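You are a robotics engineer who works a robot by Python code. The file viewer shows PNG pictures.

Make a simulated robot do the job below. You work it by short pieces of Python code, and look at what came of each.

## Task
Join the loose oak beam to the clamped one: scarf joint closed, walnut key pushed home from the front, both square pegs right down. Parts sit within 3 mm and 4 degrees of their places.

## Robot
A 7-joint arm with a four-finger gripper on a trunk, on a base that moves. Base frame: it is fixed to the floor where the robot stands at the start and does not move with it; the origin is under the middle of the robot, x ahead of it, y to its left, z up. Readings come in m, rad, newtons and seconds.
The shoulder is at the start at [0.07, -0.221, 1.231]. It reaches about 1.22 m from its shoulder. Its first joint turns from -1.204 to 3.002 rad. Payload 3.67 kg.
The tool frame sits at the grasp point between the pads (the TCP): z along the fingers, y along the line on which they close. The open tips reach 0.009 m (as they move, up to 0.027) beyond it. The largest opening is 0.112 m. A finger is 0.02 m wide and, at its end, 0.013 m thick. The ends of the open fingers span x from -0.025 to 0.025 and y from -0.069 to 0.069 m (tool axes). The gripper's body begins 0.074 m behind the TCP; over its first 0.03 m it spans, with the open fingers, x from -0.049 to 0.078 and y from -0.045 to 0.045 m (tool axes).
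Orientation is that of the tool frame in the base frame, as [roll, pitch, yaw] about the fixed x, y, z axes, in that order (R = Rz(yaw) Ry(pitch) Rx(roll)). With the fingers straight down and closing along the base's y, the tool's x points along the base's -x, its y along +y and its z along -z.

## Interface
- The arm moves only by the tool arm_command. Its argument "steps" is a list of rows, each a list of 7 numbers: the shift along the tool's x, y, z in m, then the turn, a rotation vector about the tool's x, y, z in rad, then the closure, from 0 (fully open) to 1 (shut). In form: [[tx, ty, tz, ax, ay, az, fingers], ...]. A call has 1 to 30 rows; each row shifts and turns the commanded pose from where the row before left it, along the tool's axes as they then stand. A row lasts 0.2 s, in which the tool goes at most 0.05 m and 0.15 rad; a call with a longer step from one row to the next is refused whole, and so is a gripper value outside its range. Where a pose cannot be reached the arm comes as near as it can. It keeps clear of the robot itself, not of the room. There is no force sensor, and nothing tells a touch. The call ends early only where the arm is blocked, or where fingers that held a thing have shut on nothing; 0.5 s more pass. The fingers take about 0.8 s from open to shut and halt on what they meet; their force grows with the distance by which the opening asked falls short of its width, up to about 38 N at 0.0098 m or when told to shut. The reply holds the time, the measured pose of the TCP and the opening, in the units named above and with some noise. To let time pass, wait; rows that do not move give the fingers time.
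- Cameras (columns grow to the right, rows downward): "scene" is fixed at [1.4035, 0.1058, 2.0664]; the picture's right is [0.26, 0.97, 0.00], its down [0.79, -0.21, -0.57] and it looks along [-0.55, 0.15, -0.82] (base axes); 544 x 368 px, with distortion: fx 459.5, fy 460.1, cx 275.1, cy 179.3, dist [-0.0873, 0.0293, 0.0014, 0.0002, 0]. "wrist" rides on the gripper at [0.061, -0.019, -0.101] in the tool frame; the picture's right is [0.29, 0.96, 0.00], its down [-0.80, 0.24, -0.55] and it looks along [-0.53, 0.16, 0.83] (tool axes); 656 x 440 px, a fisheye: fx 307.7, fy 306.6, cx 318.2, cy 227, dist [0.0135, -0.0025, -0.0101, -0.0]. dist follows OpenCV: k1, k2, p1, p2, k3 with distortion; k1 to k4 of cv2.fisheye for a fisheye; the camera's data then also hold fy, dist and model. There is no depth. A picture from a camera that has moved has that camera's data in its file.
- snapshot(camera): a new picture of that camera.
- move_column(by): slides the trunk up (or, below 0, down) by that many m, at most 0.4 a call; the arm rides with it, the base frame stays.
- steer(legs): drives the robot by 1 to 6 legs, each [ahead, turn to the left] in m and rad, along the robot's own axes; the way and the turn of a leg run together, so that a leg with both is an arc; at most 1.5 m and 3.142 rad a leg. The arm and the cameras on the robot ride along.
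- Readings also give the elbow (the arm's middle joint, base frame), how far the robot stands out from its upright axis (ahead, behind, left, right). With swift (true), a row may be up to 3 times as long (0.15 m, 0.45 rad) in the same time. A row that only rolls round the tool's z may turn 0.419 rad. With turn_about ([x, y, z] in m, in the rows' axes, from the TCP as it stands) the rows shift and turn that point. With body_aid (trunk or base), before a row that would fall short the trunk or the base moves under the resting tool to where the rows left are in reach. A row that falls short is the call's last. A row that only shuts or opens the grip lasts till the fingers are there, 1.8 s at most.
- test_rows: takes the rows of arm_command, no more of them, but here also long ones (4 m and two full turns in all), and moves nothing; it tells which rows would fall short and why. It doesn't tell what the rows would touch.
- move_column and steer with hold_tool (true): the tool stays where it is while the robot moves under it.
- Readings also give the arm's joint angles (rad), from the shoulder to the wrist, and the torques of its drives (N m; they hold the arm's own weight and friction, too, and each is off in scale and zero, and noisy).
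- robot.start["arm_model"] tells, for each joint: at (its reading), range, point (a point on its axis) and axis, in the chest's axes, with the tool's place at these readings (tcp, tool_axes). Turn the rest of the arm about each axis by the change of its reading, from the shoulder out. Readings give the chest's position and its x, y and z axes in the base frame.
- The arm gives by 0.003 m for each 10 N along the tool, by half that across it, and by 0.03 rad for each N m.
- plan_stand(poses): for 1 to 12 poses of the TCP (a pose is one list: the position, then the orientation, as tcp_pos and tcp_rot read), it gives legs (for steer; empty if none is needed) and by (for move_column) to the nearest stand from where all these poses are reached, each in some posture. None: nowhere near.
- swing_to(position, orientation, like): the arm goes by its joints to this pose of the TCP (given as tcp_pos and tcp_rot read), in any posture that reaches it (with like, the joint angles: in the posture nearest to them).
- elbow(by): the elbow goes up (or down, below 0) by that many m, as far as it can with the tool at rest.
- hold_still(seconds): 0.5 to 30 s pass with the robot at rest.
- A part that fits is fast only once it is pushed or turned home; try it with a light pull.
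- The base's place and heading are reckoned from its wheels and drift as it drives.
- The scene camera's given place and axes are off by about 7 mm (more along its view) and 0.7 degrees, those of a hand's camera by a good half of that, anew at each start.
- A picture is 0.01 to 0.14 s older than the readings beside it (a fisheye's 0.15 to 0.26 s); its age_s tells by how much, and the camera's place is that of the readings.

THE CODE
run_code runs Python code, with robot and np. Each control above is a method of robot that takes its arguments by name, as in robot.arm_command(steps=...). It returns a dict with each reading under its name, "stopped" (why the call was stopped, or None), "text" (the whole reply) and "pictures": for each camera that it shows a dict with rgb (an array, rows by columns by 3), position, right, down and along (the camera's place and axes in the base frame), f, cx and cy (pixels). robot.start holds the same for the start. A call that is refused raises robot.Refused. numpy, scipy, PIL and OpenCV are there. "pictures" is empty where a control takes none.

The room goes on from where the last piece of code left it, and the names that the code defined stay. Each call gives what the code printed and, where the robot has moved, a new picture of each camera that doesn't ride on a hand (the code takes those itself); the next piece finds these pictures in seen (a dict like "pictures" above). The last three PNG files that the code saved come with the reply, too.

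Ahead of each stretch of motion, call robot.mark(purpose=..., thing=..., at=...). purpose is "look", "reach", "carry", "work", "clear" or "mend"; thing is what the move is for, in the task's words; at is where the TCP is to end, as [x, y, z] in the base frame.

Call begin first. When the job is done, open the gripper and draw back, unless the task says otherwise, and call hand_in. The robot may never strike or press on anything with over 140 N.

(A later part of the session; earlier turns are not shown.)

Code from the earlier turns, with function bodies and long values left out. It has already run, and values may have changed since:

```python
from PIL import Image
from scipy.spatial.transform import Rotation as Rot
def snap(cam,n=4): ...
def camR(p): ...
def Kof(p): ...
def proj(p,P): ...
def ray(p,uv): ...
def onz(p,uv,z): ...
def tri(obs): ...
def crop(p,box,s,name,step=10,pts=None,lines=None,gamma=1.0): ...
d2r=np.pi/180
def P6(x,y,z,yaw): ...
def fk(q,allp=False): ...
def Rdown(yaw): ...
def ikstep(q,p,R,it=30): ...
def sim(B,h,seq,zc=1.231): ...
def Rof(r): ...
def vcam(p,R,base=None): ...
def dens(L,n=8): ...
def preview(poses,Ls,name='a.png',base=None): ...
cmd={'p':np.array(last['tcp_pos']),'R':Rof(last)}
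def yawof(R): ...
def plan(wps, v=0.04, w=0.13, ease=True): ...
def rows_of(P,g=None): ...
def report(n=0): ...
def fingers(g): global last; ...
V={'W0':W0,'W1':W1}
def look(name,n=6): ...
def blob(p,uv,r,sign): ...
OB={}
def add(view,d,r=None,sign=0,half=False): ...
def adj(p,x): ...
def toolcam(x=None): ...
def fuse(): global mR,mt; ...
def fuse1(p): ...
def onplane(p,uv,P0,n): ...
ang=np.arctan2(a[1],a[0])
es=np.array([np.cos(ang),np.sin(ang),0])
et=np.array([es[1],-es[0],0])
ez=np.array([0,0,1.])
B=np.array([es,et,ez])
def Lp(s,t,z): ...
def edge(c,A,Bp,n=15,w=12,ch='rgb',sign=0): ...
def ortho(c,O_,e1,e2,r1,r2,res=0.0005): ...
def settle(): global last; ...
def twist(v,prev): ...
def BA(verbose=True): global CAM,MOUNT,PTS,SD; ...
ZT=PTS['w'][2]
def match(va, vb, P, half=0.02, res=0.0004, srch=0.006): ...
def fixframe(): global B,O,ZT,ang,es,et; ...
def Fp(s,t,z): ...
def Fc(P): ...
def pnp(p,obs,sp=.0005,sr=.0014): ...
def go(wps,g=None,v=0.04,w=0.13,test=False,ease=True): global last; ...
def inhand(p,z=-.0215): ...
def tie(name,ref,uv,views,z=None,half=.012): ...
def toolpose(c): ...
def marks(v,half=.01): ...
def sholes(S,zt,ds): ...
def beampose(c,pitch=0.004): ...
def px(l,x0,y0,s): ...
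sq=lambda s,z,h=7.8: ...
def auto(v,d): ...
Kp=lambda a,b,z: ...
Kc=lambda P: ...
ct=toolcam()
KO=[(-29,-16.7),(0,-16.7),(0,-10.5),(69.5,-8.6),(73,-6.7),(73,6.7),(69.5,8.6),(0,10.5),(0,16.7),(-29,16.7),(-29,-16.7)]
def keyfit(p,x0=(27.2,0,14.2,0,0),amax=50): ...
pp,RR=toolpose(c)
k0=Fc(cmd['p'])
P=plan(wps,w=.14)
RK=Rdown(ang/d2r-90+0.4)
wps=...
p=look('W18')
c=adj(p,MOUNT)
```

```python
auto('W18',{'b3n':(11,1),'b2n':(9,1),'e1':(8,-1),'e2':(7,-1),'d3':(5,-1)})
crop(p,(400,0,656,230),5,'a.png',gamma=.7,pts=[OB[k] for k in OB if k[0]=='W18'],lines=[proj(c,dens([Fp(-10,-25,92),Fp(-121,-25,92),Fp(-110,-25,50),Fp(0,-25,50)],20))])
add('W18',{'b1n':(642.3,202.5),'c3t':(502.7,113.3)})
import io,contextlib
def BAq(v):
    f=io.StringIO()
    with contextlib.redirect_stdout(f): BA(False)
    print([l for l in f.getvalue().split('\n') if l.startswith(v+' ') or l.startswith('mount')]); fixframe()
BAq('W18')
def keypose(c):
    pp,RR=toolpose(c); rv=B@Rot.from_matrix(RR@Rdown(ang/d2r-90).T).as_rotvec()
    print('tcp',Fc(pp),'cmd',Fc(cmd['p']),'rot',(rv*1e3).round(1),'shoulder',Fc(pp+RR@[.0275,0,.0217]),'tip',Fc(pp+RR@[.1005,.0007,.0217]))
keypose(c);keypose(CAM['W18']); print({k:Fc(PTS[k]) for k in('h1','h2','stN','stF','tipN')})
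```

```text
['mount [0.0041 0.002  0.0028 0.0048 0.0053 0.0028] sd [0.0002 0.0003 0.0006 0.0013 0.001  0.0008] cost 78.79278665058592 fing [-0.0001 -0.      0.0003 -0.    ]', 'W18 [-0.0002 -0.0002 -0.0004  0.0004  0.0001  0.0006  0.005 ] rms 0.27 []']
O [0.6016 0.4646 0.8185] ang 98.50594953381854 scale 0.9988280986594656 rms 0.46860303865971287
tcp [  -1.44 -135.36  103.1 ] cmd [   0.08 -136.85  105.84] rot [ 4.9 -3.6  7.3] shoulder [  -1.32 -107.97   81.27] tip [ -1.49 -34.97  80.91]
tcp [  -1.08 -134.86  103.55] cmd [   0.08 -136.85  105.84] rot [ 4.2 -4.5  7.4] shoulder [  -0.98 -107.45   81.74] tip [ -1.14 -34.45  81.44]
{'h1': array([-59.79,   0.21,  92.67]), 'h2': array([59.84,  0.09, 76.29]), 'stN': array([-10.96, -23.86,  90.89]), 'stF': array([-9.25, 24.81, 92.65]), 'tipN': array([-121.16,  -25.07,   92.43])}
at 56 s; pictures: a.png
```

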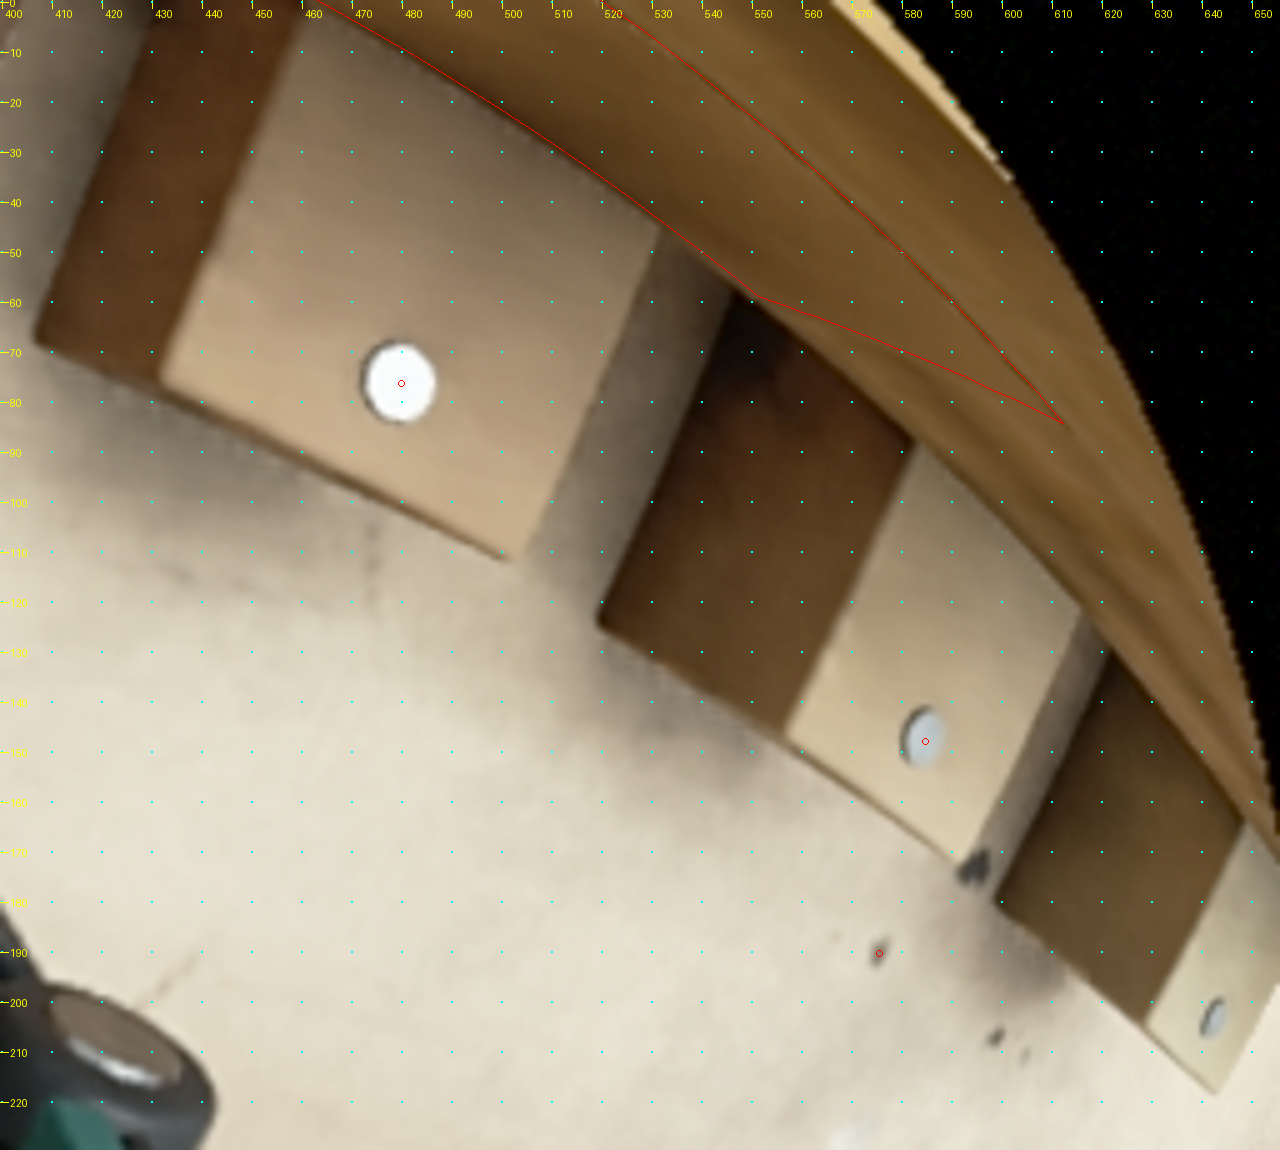

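```python
RK2=Rot.from_rotvec(-0.003*es+0.003*et+0.002*ez).as_matrix()@cmd['R']
go([(Fp(1.0,-130,108.3),RK2)],v=.006); settle()
p=look('W19'); fuse1(p); c=adj(p,MOUNT)
def quick(p,d):
    cc=adj(p,MOUNT); return pnp(p,[(PTS[k],blob(p,proj(cc,PTS[k])[0],r,sg)) for k,(r,sg) in d.items()])
LM={'b3n':(11,1),'b2n':(9,1),'e1':(8,-1),'e2':(7,-1),'d3':(5,-1)}
c=quick(p,LM); keypose(c)
```

```text
rows 3 t 56.9 stopped None tcp [0.473, 0.4448, 0.9258] err mm [ 0.1 -1.6 -1. ] mrad [-1.7 -4.3  1. ] gap 0.034 
  q [2.164, 0.103, 0.864, 2.351, 1.63, 0.737, 1.943] tau [40.66, 2.58, 5.18, -3.05, -0.23, 0.13, -0.66]
rows 0 t 57.4 stopped None tcp [0.4731, 0.4448, 0.9257] err mm [ 0.2 -1.6 -1.1] mrad [-1.7 -4.3  1. ] gap 0.034 
  q [2.164, 0.103, 0.864, 2.351, 1.63, 0.737, 1.943] tau [40.9, 2.48, 4.88, -2.72, -0.21, 0.07, -0.64]
W19 mount vs cmd [ 0.0617 -0.0166 -0.099 ] [-0.0011  0.0033 -0.0005]
pnp [-0.0002 -0.0005  0.0006  0.0001 -0.0002  0.0007] res [[-0.2, -0.1], [-0.3, -0.0], [0.2, -0.1], [0.2, -0.1], [-0.0, 0.2]]
tcp [  -0.53 -129.35  106.17] cmd [   1.  -130.   108.3] rot [-6.9  1.1  8.5] shoulder [  -0.27 -101.7    84.66] tip [ -0.35 -28.7   85.16]
at 57 s; pictures: scene
```

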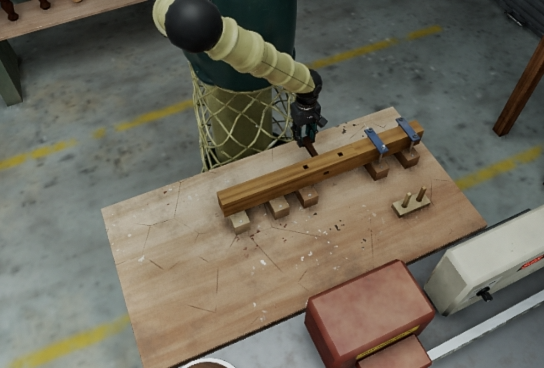

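```python
robot.mark(purpose='work',thing='walnut key',at=Fp(0,-52.5,106).tolist())
RK3=Rot.from_rotvec(0.002*es).as_matrix()@cmd['R']
go([(Fp(1.0,-124,107.5),RK3),(Fp(0.8,-92,107.2),RK3)],v=.007); settle()
p=look('W20'); fuse1(p); c=quick(p,LM); keypose(c); keyfit(p,amax=25)
crop(p,(0,0,656,440),2,'a.png',step=50,gamma=.8,pts=proj(c,[PTS[k] for k in LM]))
```

```text
rows 8 t 59.4 stopped None tcp [0.5099, 0.4513, 0.9229] err mm [-0.6 -0.5 -2.8] mrad [-1.4 -6.3  1. ] gap 0.034 
  q [2.147, 0.131, 0.85, 2.281, 1.682, 0.752, 1.826] tau [43.13, 1.59, 5.37, -3.14, -0.27, 0.14, -0.63]
rows 0 t 59.9 stopped None tcp [0.5099, 0.4513, 0.9229] err mm [-0.6 -0.5 -2.8] mrad [-1.1 -8.3  1. ] gap 0.034 
  q [2.147, 0.129, 0.85, 2.281, 1.682, 0.752, 1.827] tau [43.08, 1.42, 5.79, -2.91, -0.28, 0.09, -0.65]
W20 mount vs cmd [ 0.0616 -0.0169 -0.0981] [-0.0022  0.0061  0.0003]
pnp [ 0.0002 -0.0001 -0.0001  0.      0.0001  0.0006] res [[0.3, -0.3], [-0.3, 0.1], [-0.0, 0.1], [-0.0, -0.1], [0.1, 0.2]]
tcp [ -0.46 -91.39 104.52] cmd [  0.8 -92.  107.2] rot [-8.2  0.4  8.5] shoulder [ -0.22 -63.71  83.05] tip [-0.3   9.29 83.65]
edges [array([  0.039 , -11.0363]), array([-0.0178, 10.8333])] centre [ 0.0106 -0.1015] shoulder 27.594697796621872 back -1.8714523767980813
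at 60 s; pictures: scene, a.png
```

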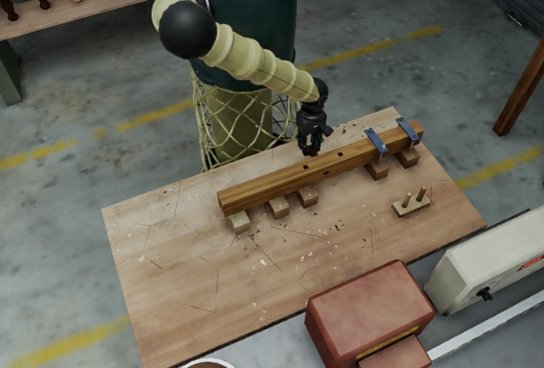

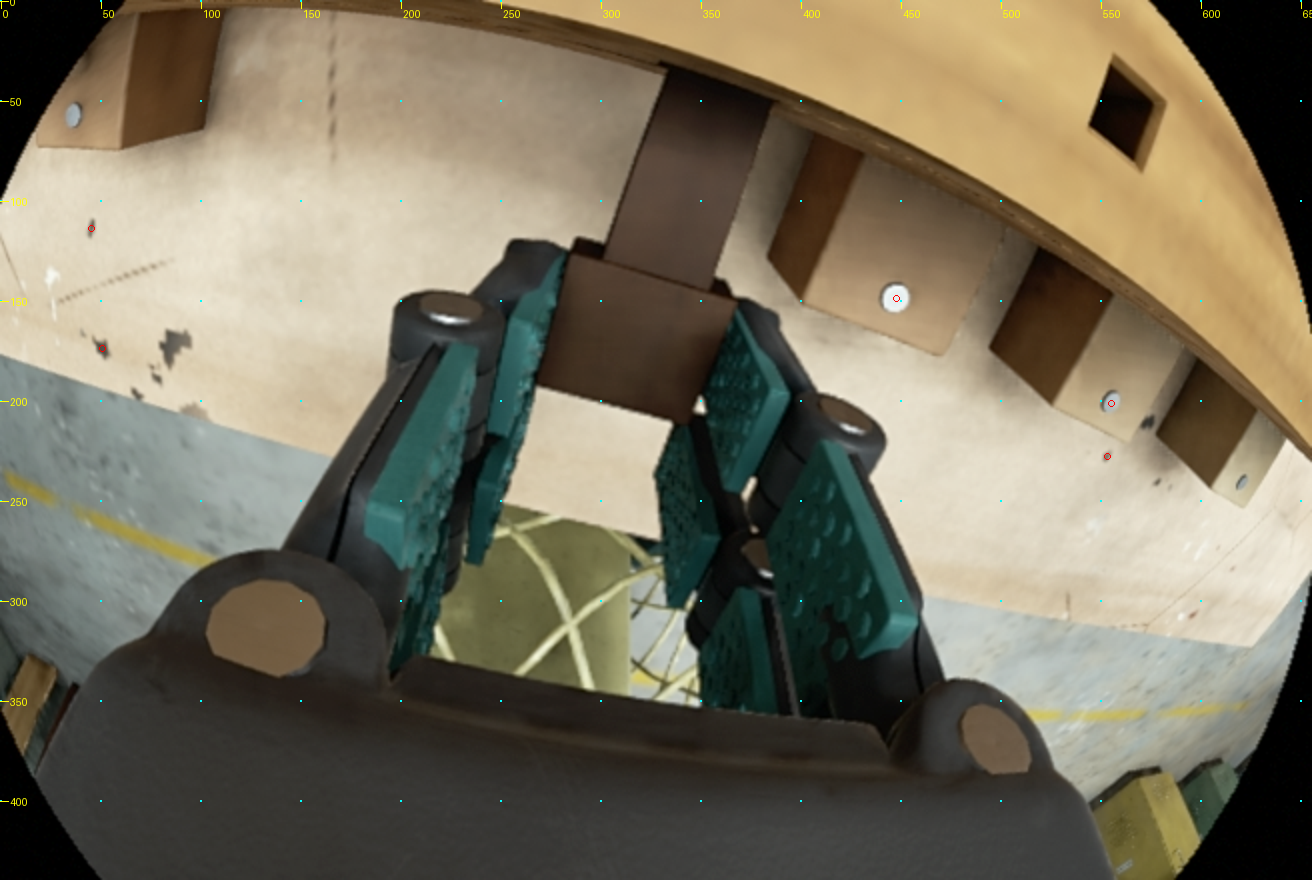

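```python
RK4=Rot.from_rotvec(0.002*es).as_matrix()@cmd['R']
go([(Fp(0.8,-51.5,107.7),RK4)],v=.006); settle()
p=look('W21'); fuse1(p); LM2={'b3n':(11,1),'b2n':(9,1),'e1':(8,-1),'e2':(7,-1),'d3':(5,-1),'b4n':(9,1)}; c=quick(p,LM2); keypose(c); keyfit(p,amax=25)
crop(p,(0,0,656,440),2,'a.png',step=50,gamma=.8,pts=proj(c,[PTS[k] for k in LM2]),lines=[proj(c,sq(s,118.5)) for s in(-60,60)])
S9=snap('scene',20); crop(S9,(270,100,400,210),9,'b.png',gamma=.8,lines=[proj(CAM['S0'],[Fp(b,a-25,91.5) for a,b in KO])])
```

```text
rows 9 t 61.9 stopped None tcp [0.5495, 0.4563, 0.9258] err mm [-1.  -1.5 -0.4] mrad [ 3.4  1.6 -0. ] gap 0.034 
  q [2.124, 0.162, 0.85, 2.203, 1.752, 0.78, 1.693] tau [48.33, 3.35, 6.25, -6.79, -1.12, 0.65, -0.67]
rows 0 t 62.4 stopped None tcp [0.5495, 0.4563, 0.9259] err mm [-1.  -1.5 -0.3] mrad [ 3.1  3.5 -2. ] gap 0.034 
  q [2.122, 0.162, 0.85, 2.203, 1.752, 0.78, 1.693] tau [48.18, 3.22, 5.84, -6.06, -1.0, 0.81, -0.63]
W21 mount vs cmd [ 0.0609 -0.0178 -0.0984] [ 0.0014 -0.0043 -0.0017]
pnp [-0.0009 -0.0004  0.0005 -0.0005  0.0014 -0.0011] res [[-3.3, -7.7], [0.2, -0.1], [0.4, 0.3], [0.4, 0.2], [0.8, 1.4], [-0.0, 0.2]]
tcp [  0.7  -52.5  106.06] cmd [  0.8 -51.5 107.7] rot [ 5.   4.8 10.1] shoulder [  1.09 -25.11  84.22] tip [ 1.13 47.89 83.86]
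edges [array([  0.084 , -11.0613]), array([-0.0874, 11.6346])] centre [-0.0017  0.2866] shoulder 26.863883673982414 back -1.8714523767980813
at 62 s; pictures: scene, a.png, b.png
```

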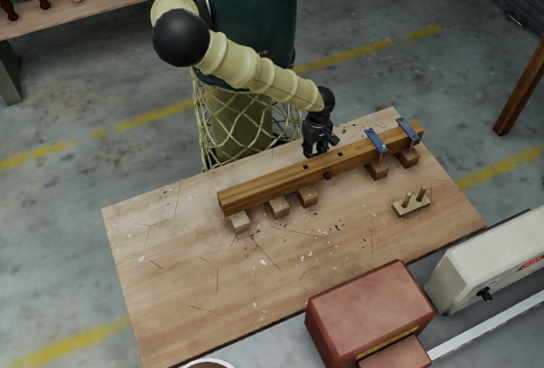

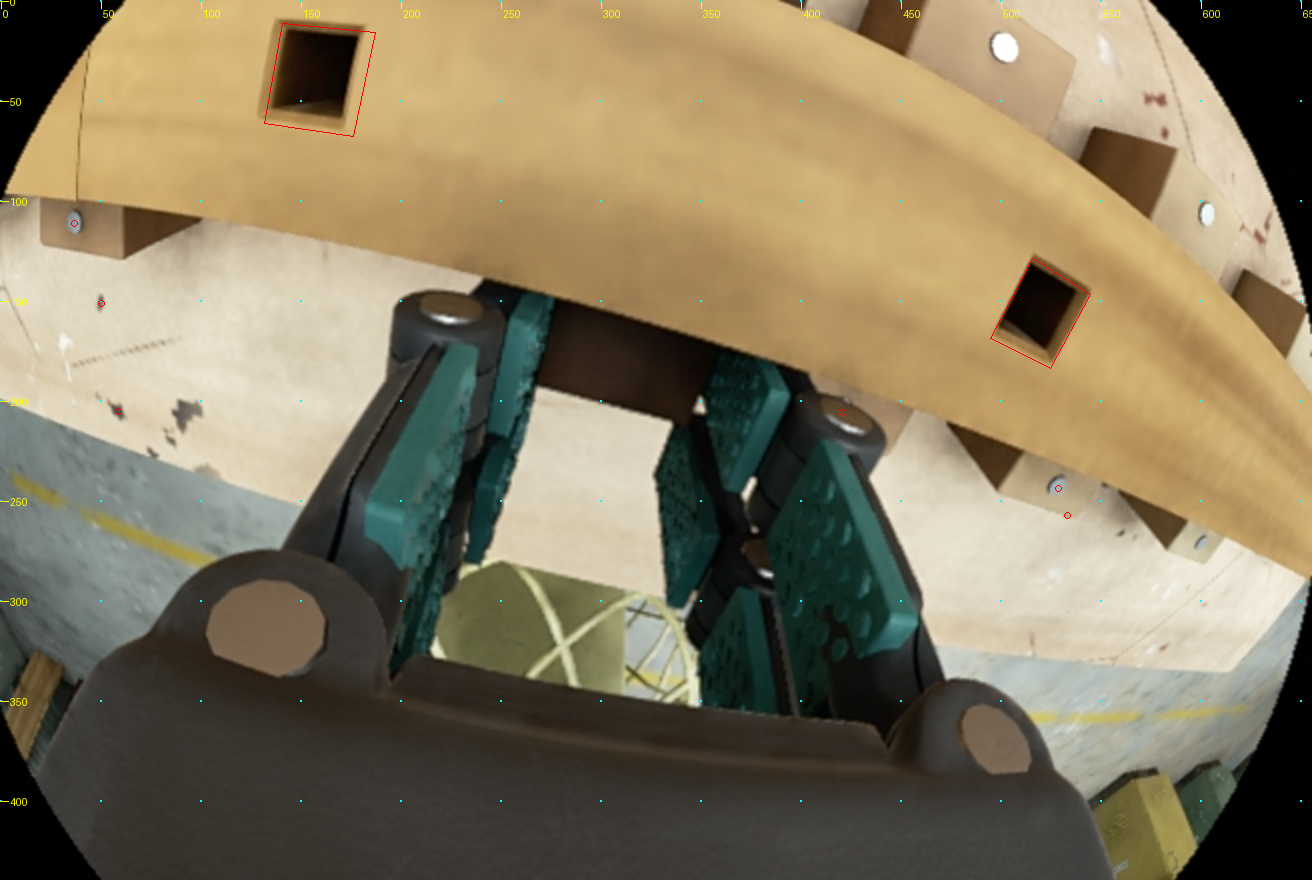

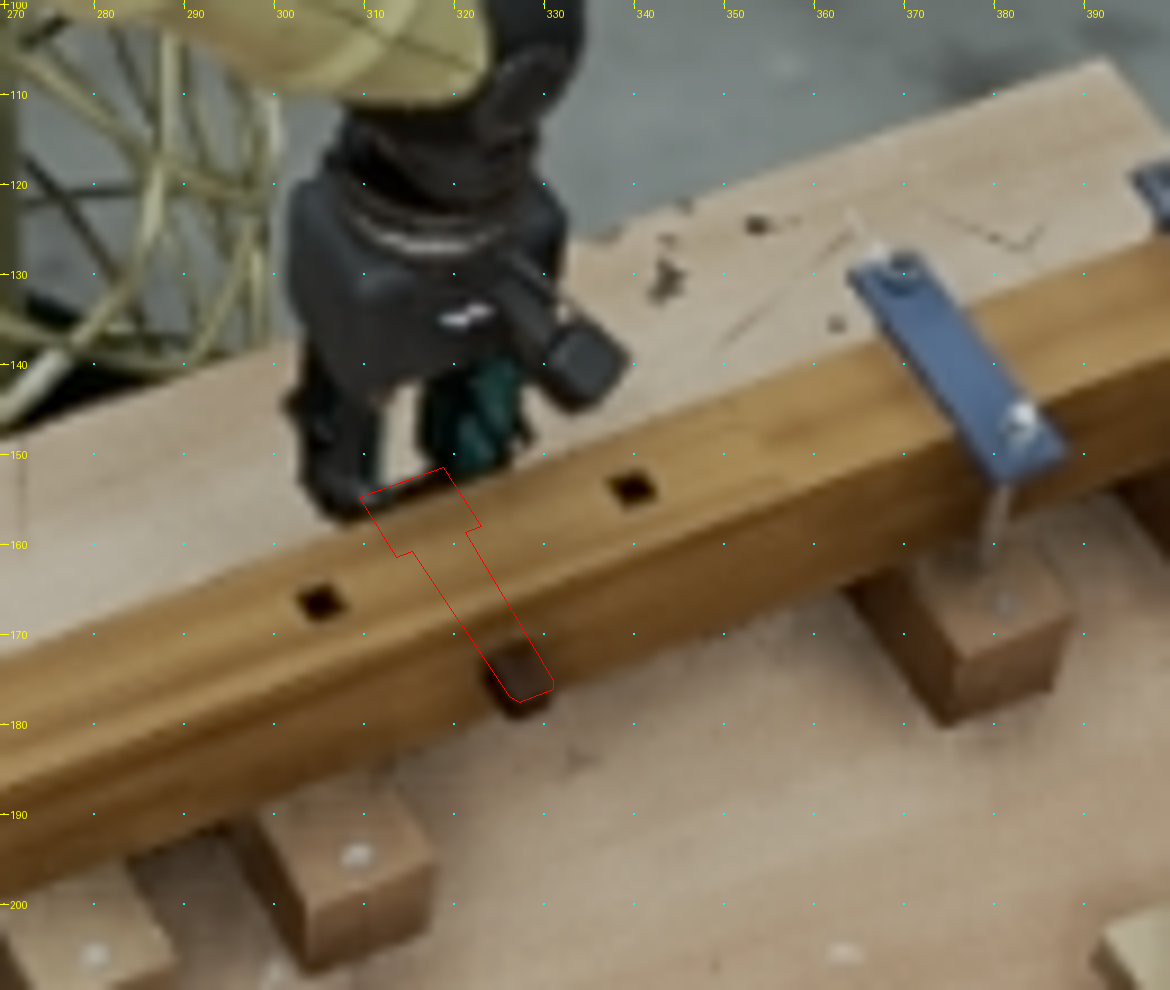

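```python
LM2={'b3f':(11,1),'b2f':(9,1),'b2n':(8,1),'e1':(7,-1),'e2':(6,-1),'b4n':(9,1),'b1n':(5,1)}
auto('W20',LM); auto('W20',{'b4n':(9,1)}); auto('W21',LM2); OB.pop(('W21','b1n')); LM2.pop('b1n'); BAq('W21'); c=CAM['W21']; keypose(c)
def hole(c,s0,t0=0,z=118.5,h=7.8,w=5):
    o=[]
    for a,b,k in(((-h,-5),(-h,5),0),((h,-5),(h,5),0),((-5,-h),(5,-h),1),((-5,h),(5,h),1)):
        e=edge(c,Fp(s0+a[0],t0+a[1],z),Fp(s0+b[0],t0+b[1],z),n=8,w=w,ch='y'); o.append(np.median(Fc(onz(c,e,ZT+z/1e3))[:,k]))
    o=np.array(o); print('hole',o,'centre',o[:2].mean().round(2),o[2:].mean().round(2)); return o[:2].mean(),o[2:].mean()
def front(c):
    for a,b in((-230,-150),(-140,-80),(-70,-45),(40,60),(98,107),(114,135)):
        e=edge(c,Fp(a,-24.5,118.5),Fp(b,-24.5,118.5),n=10,w=5,ch='rgb'); X=Fc(onz(c,e,ZT+.1185)); print((a,b),np.median(X[:,1]).round(2),end='; ')
    print()
front(c); hole(c,-60,.7,z=116.5,h=6.3);hole(c,60.5,.7,z=116.5,h=6.3)
for a,b in((-230,-150),(-140,-80),(-70,-20)):
    e=edge(c,Fp(a,25.5,118.5),Fp(b,25.5,118.5),n=10,w=5,ch='rgb'); print(np.median(Fc(onz(c,e,ZT+.1185))[:,1]))
sholes(S9,118,0)
crop(V['W21'],(0,0,200,130),7,'a.png',gamma=.7,lines=[proj(c,sq(60,118.5))])
crop(V['W21'],(480,110,570,200),10,'b.png',gamma=.7,lines=[proj(c,sq(-60,118.5))])
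```

```text
['mount [0.004  0.0022 0.0028 0.005  0.0051 0.0029] sd [0.0002 0.0003 0.0006 0.0013 0.0009 0.0007] cost 82.5722771709429 fing [-0.0001  0.      0.0004 -0.    ]', 'W21 [-0.     -0.      0.0006 -0.0002 -0.0001 -0.0005  0.005 ] rms 0.14 []']
O [0.6016 0.4647 0.8186] ang 98.50353870776509 scale 0.9990855498081499 rms 0.4656838161298282
tcp [ -0.13 -52.72 106.13] cmd [  0.76 -51.52 107.59] rot [4.9 5.8 8.8] shoulder [  0.24 -25.32  84.3 ] tip [ 0.18 47.68 83.93]
(-230, -150) -24.89; (-140, -80) -24.83; (-70, -45) -24.82; (40, 60) -24.76; (98, 107) -24.69; (114, 135) -24.98; 
hole [-67.42  -54.605  -5.92    7.61 ] centre -61.01 0.84
hole [54.6  67.46 -5.88  6.88] centre 61.03 0.5
25.95
25.89
25.84
scene holes [array([-59.83,  -0.15, 118.  ]), array([ 61.07,  -0.31, 118.  ])]
at 62 s; pictures: a.png, b.png
```

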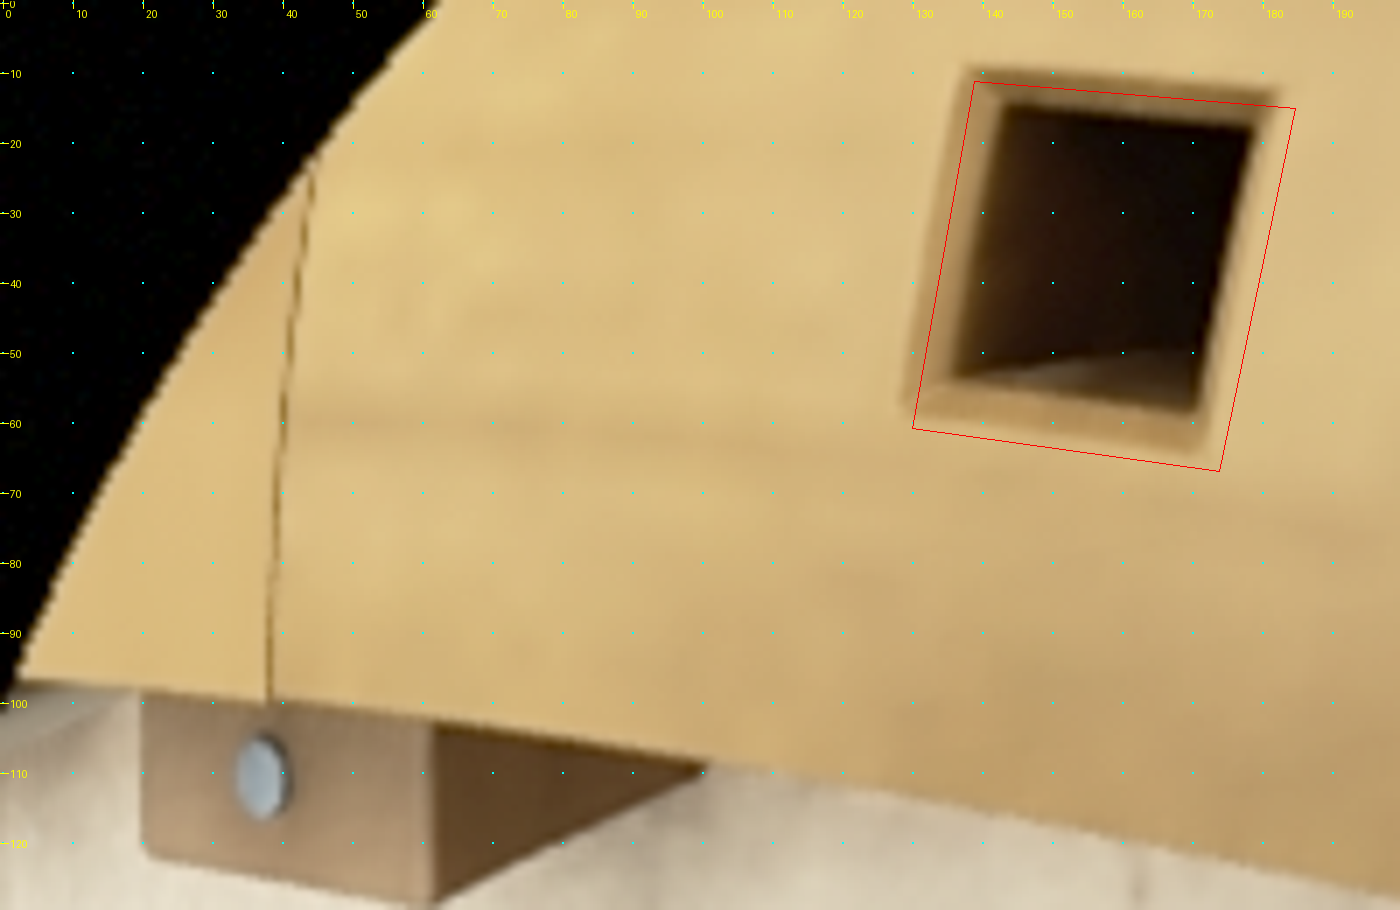

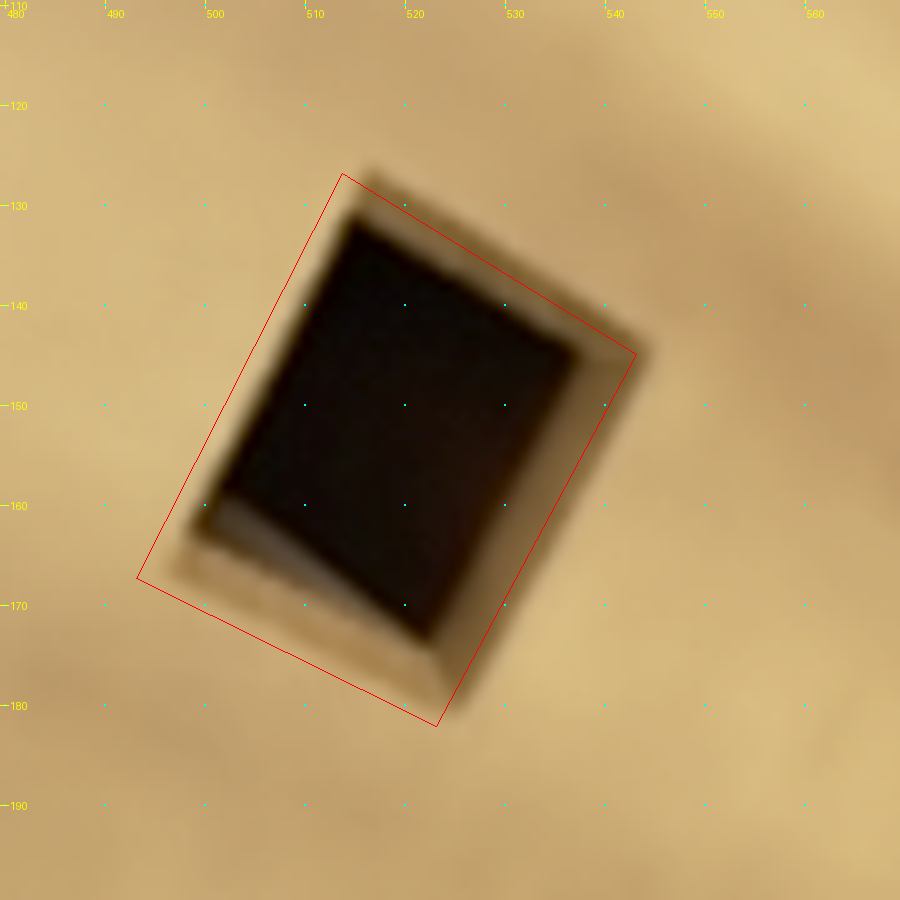

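```python
go([(Fp(0.8,-48,107.6),RK4)],v=.003); settle()
p=look('W22'); fuse1(p); c=quick(p,LM2); keypose(c); keyfit(p,amax=25); front(c)
def keyback(c):
    e=edge(c,Fp(-12,-54.8,92),Fp(12,-54.8,92),n=10,w=8,ch='y'); print('key back t',np.median(Fc(onz(c,e,ZT+.092))[:,1]))
keyback(CAM['W21']); keyback(c)
Image.fromarray(np.dstack([V['W21']['rgb'][...,1],p['rgb'][...,1],p['rgb'][...,1]])).resize((1312,880),Image.BICUBIC).save('b.png')
```

```text
rows 3 t 63.1 stopped None tcp [0.5497, 0.4564, 0.9259] err mm [-4.3 -2.  -0.3] mrad [-0.2  5.1 -3. ] gap 0.034 
  q [2.121, 0.164, 0.852, 2.199, 1.759, 0.782, 1.688] tau [50.95, 5.55, 5.09, -11.42, -2.64, 0.81, -0.71]
rows 0 t 63.6 stopped None tcp [0.5497, 0.4564, 0.9259] err mm [-4.3 -2.  -0.3] mrad [-0.5  7.  -3. ] gap 0.034 
  q [2.121, 0.164, 0.852, 2.197, 1.759, 0.782, 1.688] tau [50.08, 5.37, 4.85, -10.83, -2.49, 0.91, -0.72]
W22 mount vs cmd [ 0.0575 -0.0172 -0.0976] [ 0.0028 -0.0076  0.0021]
pnp [-0.0002 -0.0001  0.0002  0.     -0.     -0.0005] res [[-0.0, -0.2], [-0.1, 0.1], [-0.1, -0.0], [0.2, 0.1], [0.1, 0.1], [-0.1, -0.0]]
tcp [ -0.1  -52.52 106.12] cmd [  0.8 -48.  107.6] rot [8.4 4.9 6.5] shoulder [  0.18 -25.2   84.19] tip [-0.04 47.8  83.57]
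edges [array([  0.0328, -10.378 ]), array([-0.0178, 10.8721])] centre [0.0075 0.247 ] shoulder 27.43720693039799 back -1.8715100329263072
(-230, -150) -24.82; (-140, -80) -24.83; (-70, -45) -24.82; (40, 60) -24.76; (98, 107) -24.65; (114, 135) -24.97; 
key back t -54.635
key back t -54.489999999999995
at 64 s; pictures: scene, b.png
```

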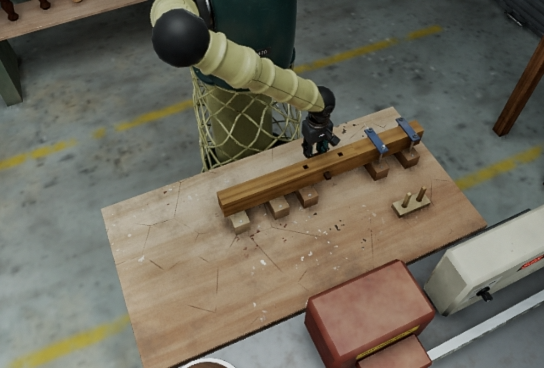

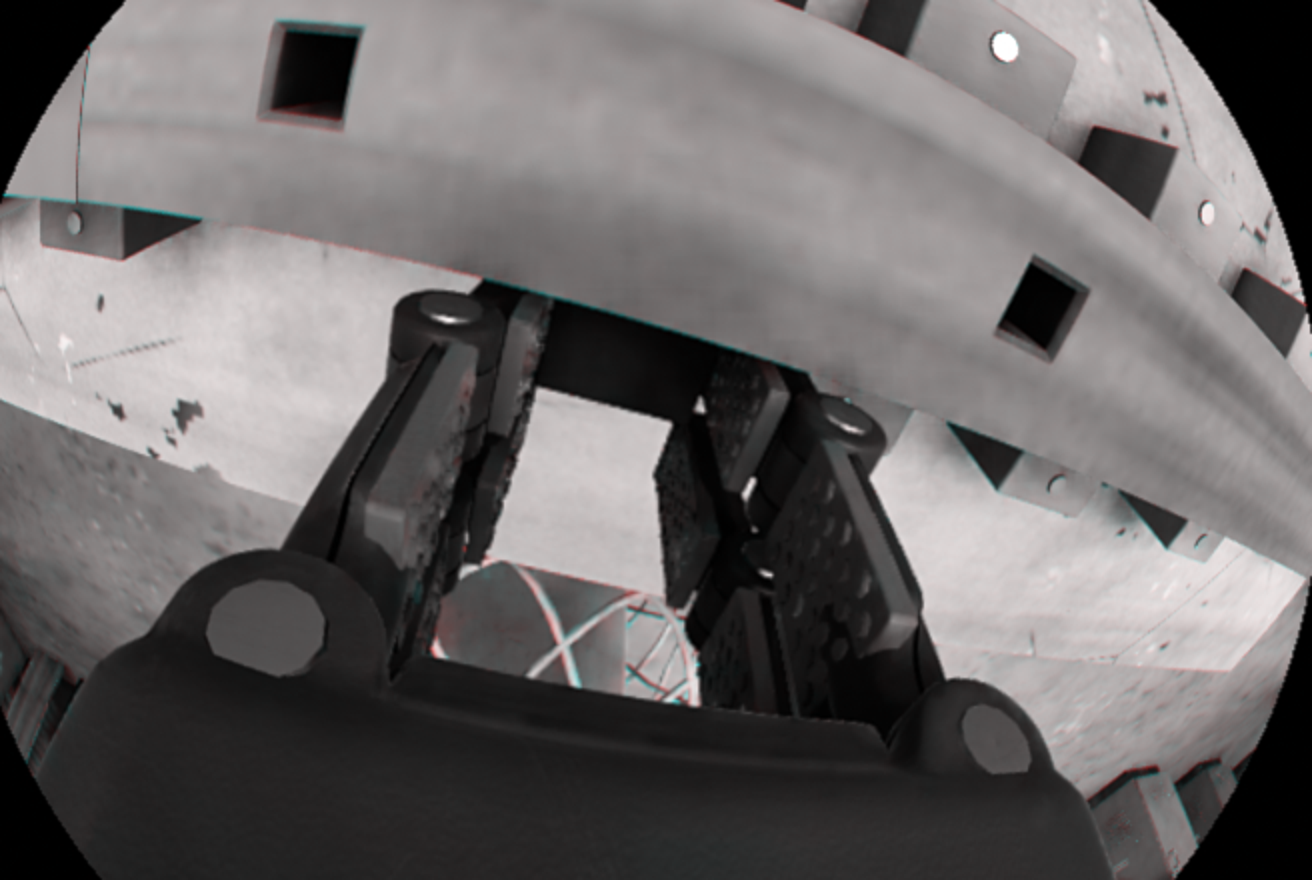

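```python
go([(Fp(0.8,-54.3,107.6),RK4)],v=.004); settle()
p=look('W23'); fuse1(p); c=quick(p,LM2); keypose(c); keyback(c); front(c)
```

```text
rows 3 t 64.3 stopped None tcp [0.5494, 0.4564, 0.9257] err mm [ 1.6 -1.  -0.5] mrad [ 1.2  2.2 -2. ] gap 0.034 
  q [2.124, 0.161, 0.85, 2.204, 1.747, 0.778, 1.702] tau [46.14, 0.95, 5.79, -4.19, -0.4, 0.21, -0.67]
rows 0 t 64.8 stopped None tcp [0.5494, 0.4563, 0.9256] err mm [ 1.6 -1.1 -0.6] mrad [ 1.6  0.3 -0. ] gap 0.034 
  q [2.124, 0.161, 0.85, 2.204, 1.747, 0.778, 1.702] tau [46.06, 1.69, 5.69, -4.48, -0.48, 0.45, -0.62]
W23 mount vs cmd [ 0.0621 -0.0167 -0.0987] [ 0.0007 -0.0007 -0.    ]
pnp [-0.0003 -0.0006  0.0003  0.0006 -0.0008 -0.0005] res [[0.0, -0.1], [-0.3, 0.1], [-0.1, -0.3], [0.1, -0.0], [0.1, 0.1], [-0.1, -0.1]]
tcp [ -0.16 -52.82 105.9 ] cmd [  0.8 -54.3 107.6] rot [1.1 5.3 8.5] shoulder [  0.19 -25.34  84.17] tip [ 0.12 47.66 84.09]
key back t -54.56
(-230, -150) -24.8; (-140, -80) -24.8; (-70, -45) -24.82; (40, 60) -24.74; (98, 107) -24.65; (114, 135) -24.98;
at 65 s; pictures: scene
```

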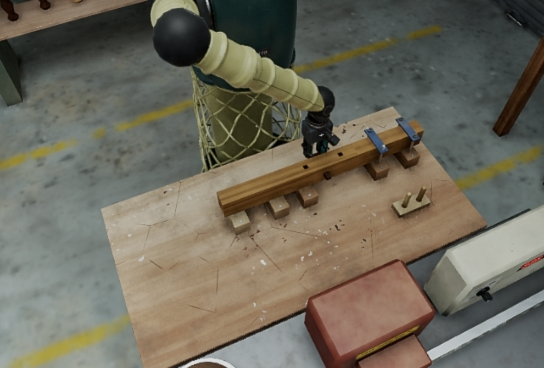

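```python
go([(Fp(0.8,-57.3,107.6),RK4)],v=.005); settle()
p=look('W24'); fuse1(p); c=quick(p,LM2); keypose(c); keyback(c); front(c)
```

```text
rows 2 t 65.6 stopped None tcp [0.5448, 0.4557, 0.9256] err mm [-0.  -1.3 -0.6] mrad [ 1.9 -1.7  2. ] gap 0.034 
  q [2.128, 0.159, 0.85, 2.213, 1.742, 0.775, 1.71] tau [44.41, 1.45, 5.91, -3.29, -0.04, 0.62, -0.55]
rows 0 t 66.1 stopped None tcp [0.5448, 0.4558, 0.9254] err mm [-0.  -1.2 -0.8] mrad [ 1.9 -1.7  2. ] gap 0.034 
  q [2.128, 0.159, 0.85, 2.213, 1.74, 0.775, 1.712] tau [45.69, 1.51, 5.75, -3.09, -0.29, 0.35, -0.6]
W24 mount vs cmd [ 0.062  -0.0167 -0.0989] [ 0.0017  0.0006 -0.0007]
pnp [-0.0002 -0.0003  0.0003  0.0001 -0.0003 -0.0012] res [[-0.0, -0.1], [-0.2, -0.1], [-0.1, -0.2], [0.1, 0.2], [0.1, 0.2], [-0.1, -0.1]]
tcp [ -0.31 -56.85 106.04] cmd [  0.8 -57.3 107.6] rot [-0.1  5.5 10.8] shoulder [  0.11 -29.35  84.35] tip [ 0.2  43.65 84.35]
key back t -58.16
(-230, -150) -25.01; (-140, -80) -25.02; (-70, -45) -24.98; (40, 60) -24.94; (98, 107) -24.84; (114, 135) -25.1;
at 66 s; pictures: scene
```

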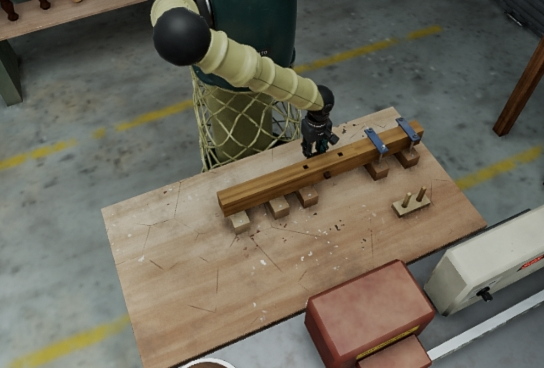

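```python
RK5=Rot.from_rotvec(-0.006*es).as_matrix()@RK4
go([(Fp(0.8,-42.5,107.6),RK5)],v=.005); settle()
p=look('W25'); fuse1(p); c=quick(p,LM2); keypose(c); keyback(c); front(c); keyfit(p,amax=25)
```

```text
rows 5 t 67.3 stopped None tcp [0.5498, 0.4575, 0.9245] err mm [-9.7 -1.7 -1.7] mrad [-6.8 20.2 -3. ] gap 0.034 
  q [2.115, 0.164, 0.852, 2.19, 1.773, 0.789, 1.674] tau [54.84, 8.26, 4.37, -16.5, -4.1, 1.31, -0.74]
rows 0 t 67.8 stopped None tcp [0.55, 0.4575, 0.9244] err mm [-9.5 -1.7 -1.8] mrad [-6.8 20.2 -3. ] gap 0.034 
  q [2.115, 0.164, 0.853, 2.189, 1.775, 0.789, 1.674] tau [54.97, 8.25, 3.93, -16.38, -4.08, 1.22, -0.75]
W25 mount vs cmd [ 0.0548 -0.0162 -0.0979] [-0.0021 -0.0224  0.0052]
pnp [-0.0004 -0.0005  0.0004  0.0004 -0.0002 -0.0006] res [[-0.1, -0.2], [-0.1, 0.1], [-0.2, -0.1], [0.1, -0.0], [0.2, 0.0], [-0.0, 0.0]]
tcp [ -0.02 -51.47 105.56] cmd [  0.8 -42.5 107.6] rot [16.5  0.7  4.9] shoulder [  0.13 -24.33  83.41] tip [-0.21 48.66 82.21]
key back t -54.045
(-230, -150) -24.92; (-140, -80) -24.96; (-70, -45) -24.96; (40, 60) -24.86; (98, 107) -24.85; (114, 135) -25.06; 
edges [array([  0.0306, -10.5876]), array([-0.024 , 10.4335])] centre [ 0.0033 -0.0771] shoulder 26.804093961362966 back -2.6153952550362103
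at 68 s; pictures: scene
```

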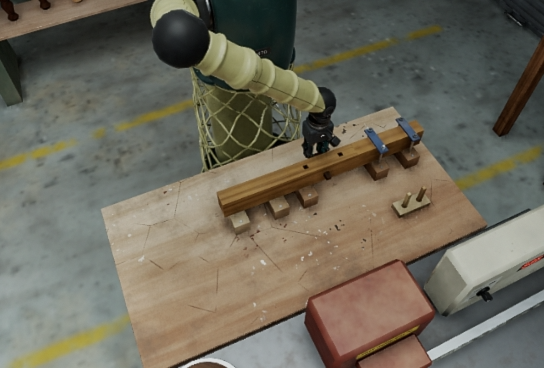

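```python
go([(Fp(0.8,-55.3,107.6),RK4)],v=.006); settle()
p=look('W26'); fuse1(p); c=quick(p,LM2); keypose(c); keyback(c); front(c); keyfit(p,amax=25)
```

```text
rows 4 t 69.1 stopped None tcp [0.5487, 0.4568, 0.9236] err mm [ 1.9 -0.5 -2.6] mrad [-0.1 -2.   3. ] gap 0.034 
  q [2.124, 0.159, 0.848, 2.206, 1.742, 0.777, 1.705] tau [44.98, 1.09, 4.78, -2.35, 0.19, 0.75, -0.58]
rows 0 t 69.6 stopped None tcp [0.5483, 0.4568, 0.9236] err mm [ 1.5 -0.5 -2.6] mrad [-0.1 -2.   3. ] gap 0.034 
  q [2.126, 0.157, 0.848, 2.208, 1.742, 0.777, 1.707] tau [45.0, 0.99, 5.51, -2.52, 0.01, 0.56, -0.53]
W26 mount vs cmd [ 0.0623 -0.0162 -0.0981] [-0.001   0.0015 -0.0026]
pnp [-0.0004 -0.0001  0.0006  0.0001 -0.0016  0.0002] res [[0.0, 0.0], [-0.3, 0.3], [-0.3, -0.3], [-0.1, -0.1], [-0.0, 0.0], [-0.0, -0.0]]
tcp [ -0.25 -54.23 104.63] cmd [  0.8 -55.3 107.6] rot [-0.5  3.6 10.3] shoulder [  0.11 -26.72  82.94] tip [ 0.17 46.28 82.98]
key back t -56.16
(-230, -150) -25.16; (-140, -80) -25.5; (-70, -45) -25.72; (40, 60) -25.84; (98, 107) -26.08; (114, 135) -25.13; 
edges [array([  0.0584, -10.5744]), array([-0.0067, 10.1514])] centre [ 0.0258 -0.2115] shoulder 26.804276526045996 back -2.6635138078299723
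at 70 s; pictures: scene
```

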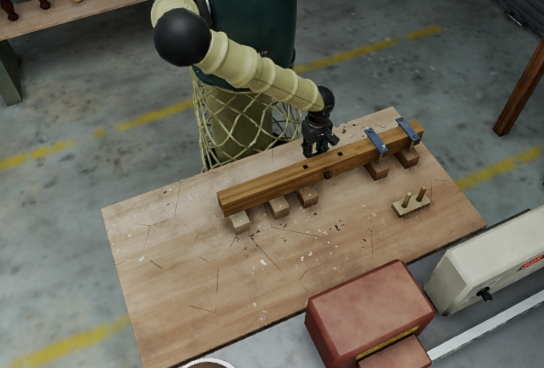

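```python
go([(Fp(0.8,-46.5,107.9),RK4)],v=.005); settle()
p=look('W27'); fuse1(p); c=quick(p,LM2); keypose(c); keyback(c); front(c); keyfit(p,amax=25)
hole(c,-60,.2,z=116.5,h=6.3);hole(c,60.5,.2,z=116.5,h=6.3)
crop(p,(0,0,656,440),2,'a.png',step=50,gamma=.8,lines=[proj(c,sq(s,119.3)) for s in(-60,60)])
crop(V['W1'],(225,270,305,340),14,'b.png',step=5)
S10=snap('scene',30); crop(S10,(385,175,440,225),20,'c.png',step=5,gamma=.8)
```

```text
rows 4 t 70.6 stopped None tcp [0.5523, 0.4585, 0.9247] err mm [-3.2 -0.1 -1.8] mrad [-0.9 16.1 -2. ] gap 0.034 
  q [2.117, 0.166, 0.852, 2.192, 1.77, 0.785, 1.676] tau [53.14, 6.9, 4.81, -12.35, -2.83, 1.59, -0.67]
rows 0 t 71.1 stopped None tcp [0.5524, 0.4584, 0.9247] err mm [-3.1 -0.2 -1.8] mrad [-0.9 16.1 -2. ] gap 0.034 
  q [2.115, 0.166, 0.852, 2.192, 1.772, 0.787, 1.674] tau [53.08, 6.57, 4.47, -11.98, -2.76, 1.42, -0.78]
W27 mount vs cmd [ 0.0575 -0.0178 -0.0978] [ 0.0006 -0.0161  0.0046]
pnp [ 0.0004  0.0003  0.0011 -0.0002  0.0009 -0.0006] res [[0.2, 0.1], [-0.0, 0.2], [-0.3, -0.6], [0.2, 0.0], [0.1, 0.2], [0.2, 0.3]]
tcp [  0.01 -51.35 105.49] cmd [  0.8 -46.5 107.9] rot [17.2  3.5  6.2] shoulder [  0.26 -24.23  83.32] tip [ 0.02 48.76 82.06]
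key back t -54.0
(-230, -150) -25.26; (-140, -80) -25.11; (-70, -45) -25.06; (40, 60) -24.82; (98, 107) -24.7; (114, 135) -24.9; 
edges [array([  0.0456, -10.9591]), array([ 0.0006, 10.3345])] centre [ 0.0231 -0.3123] shoulder 27.39767258535045 back -2.6635138078299723
hole [-67.375 -54.56   -6.155   6.645] centre -60.97 0.25
hole [54.345 67.42  -5.98   6.84 ] centre 60.88 0.43
at 71 s; pictures: scene, a.png, b.png, c.png
```

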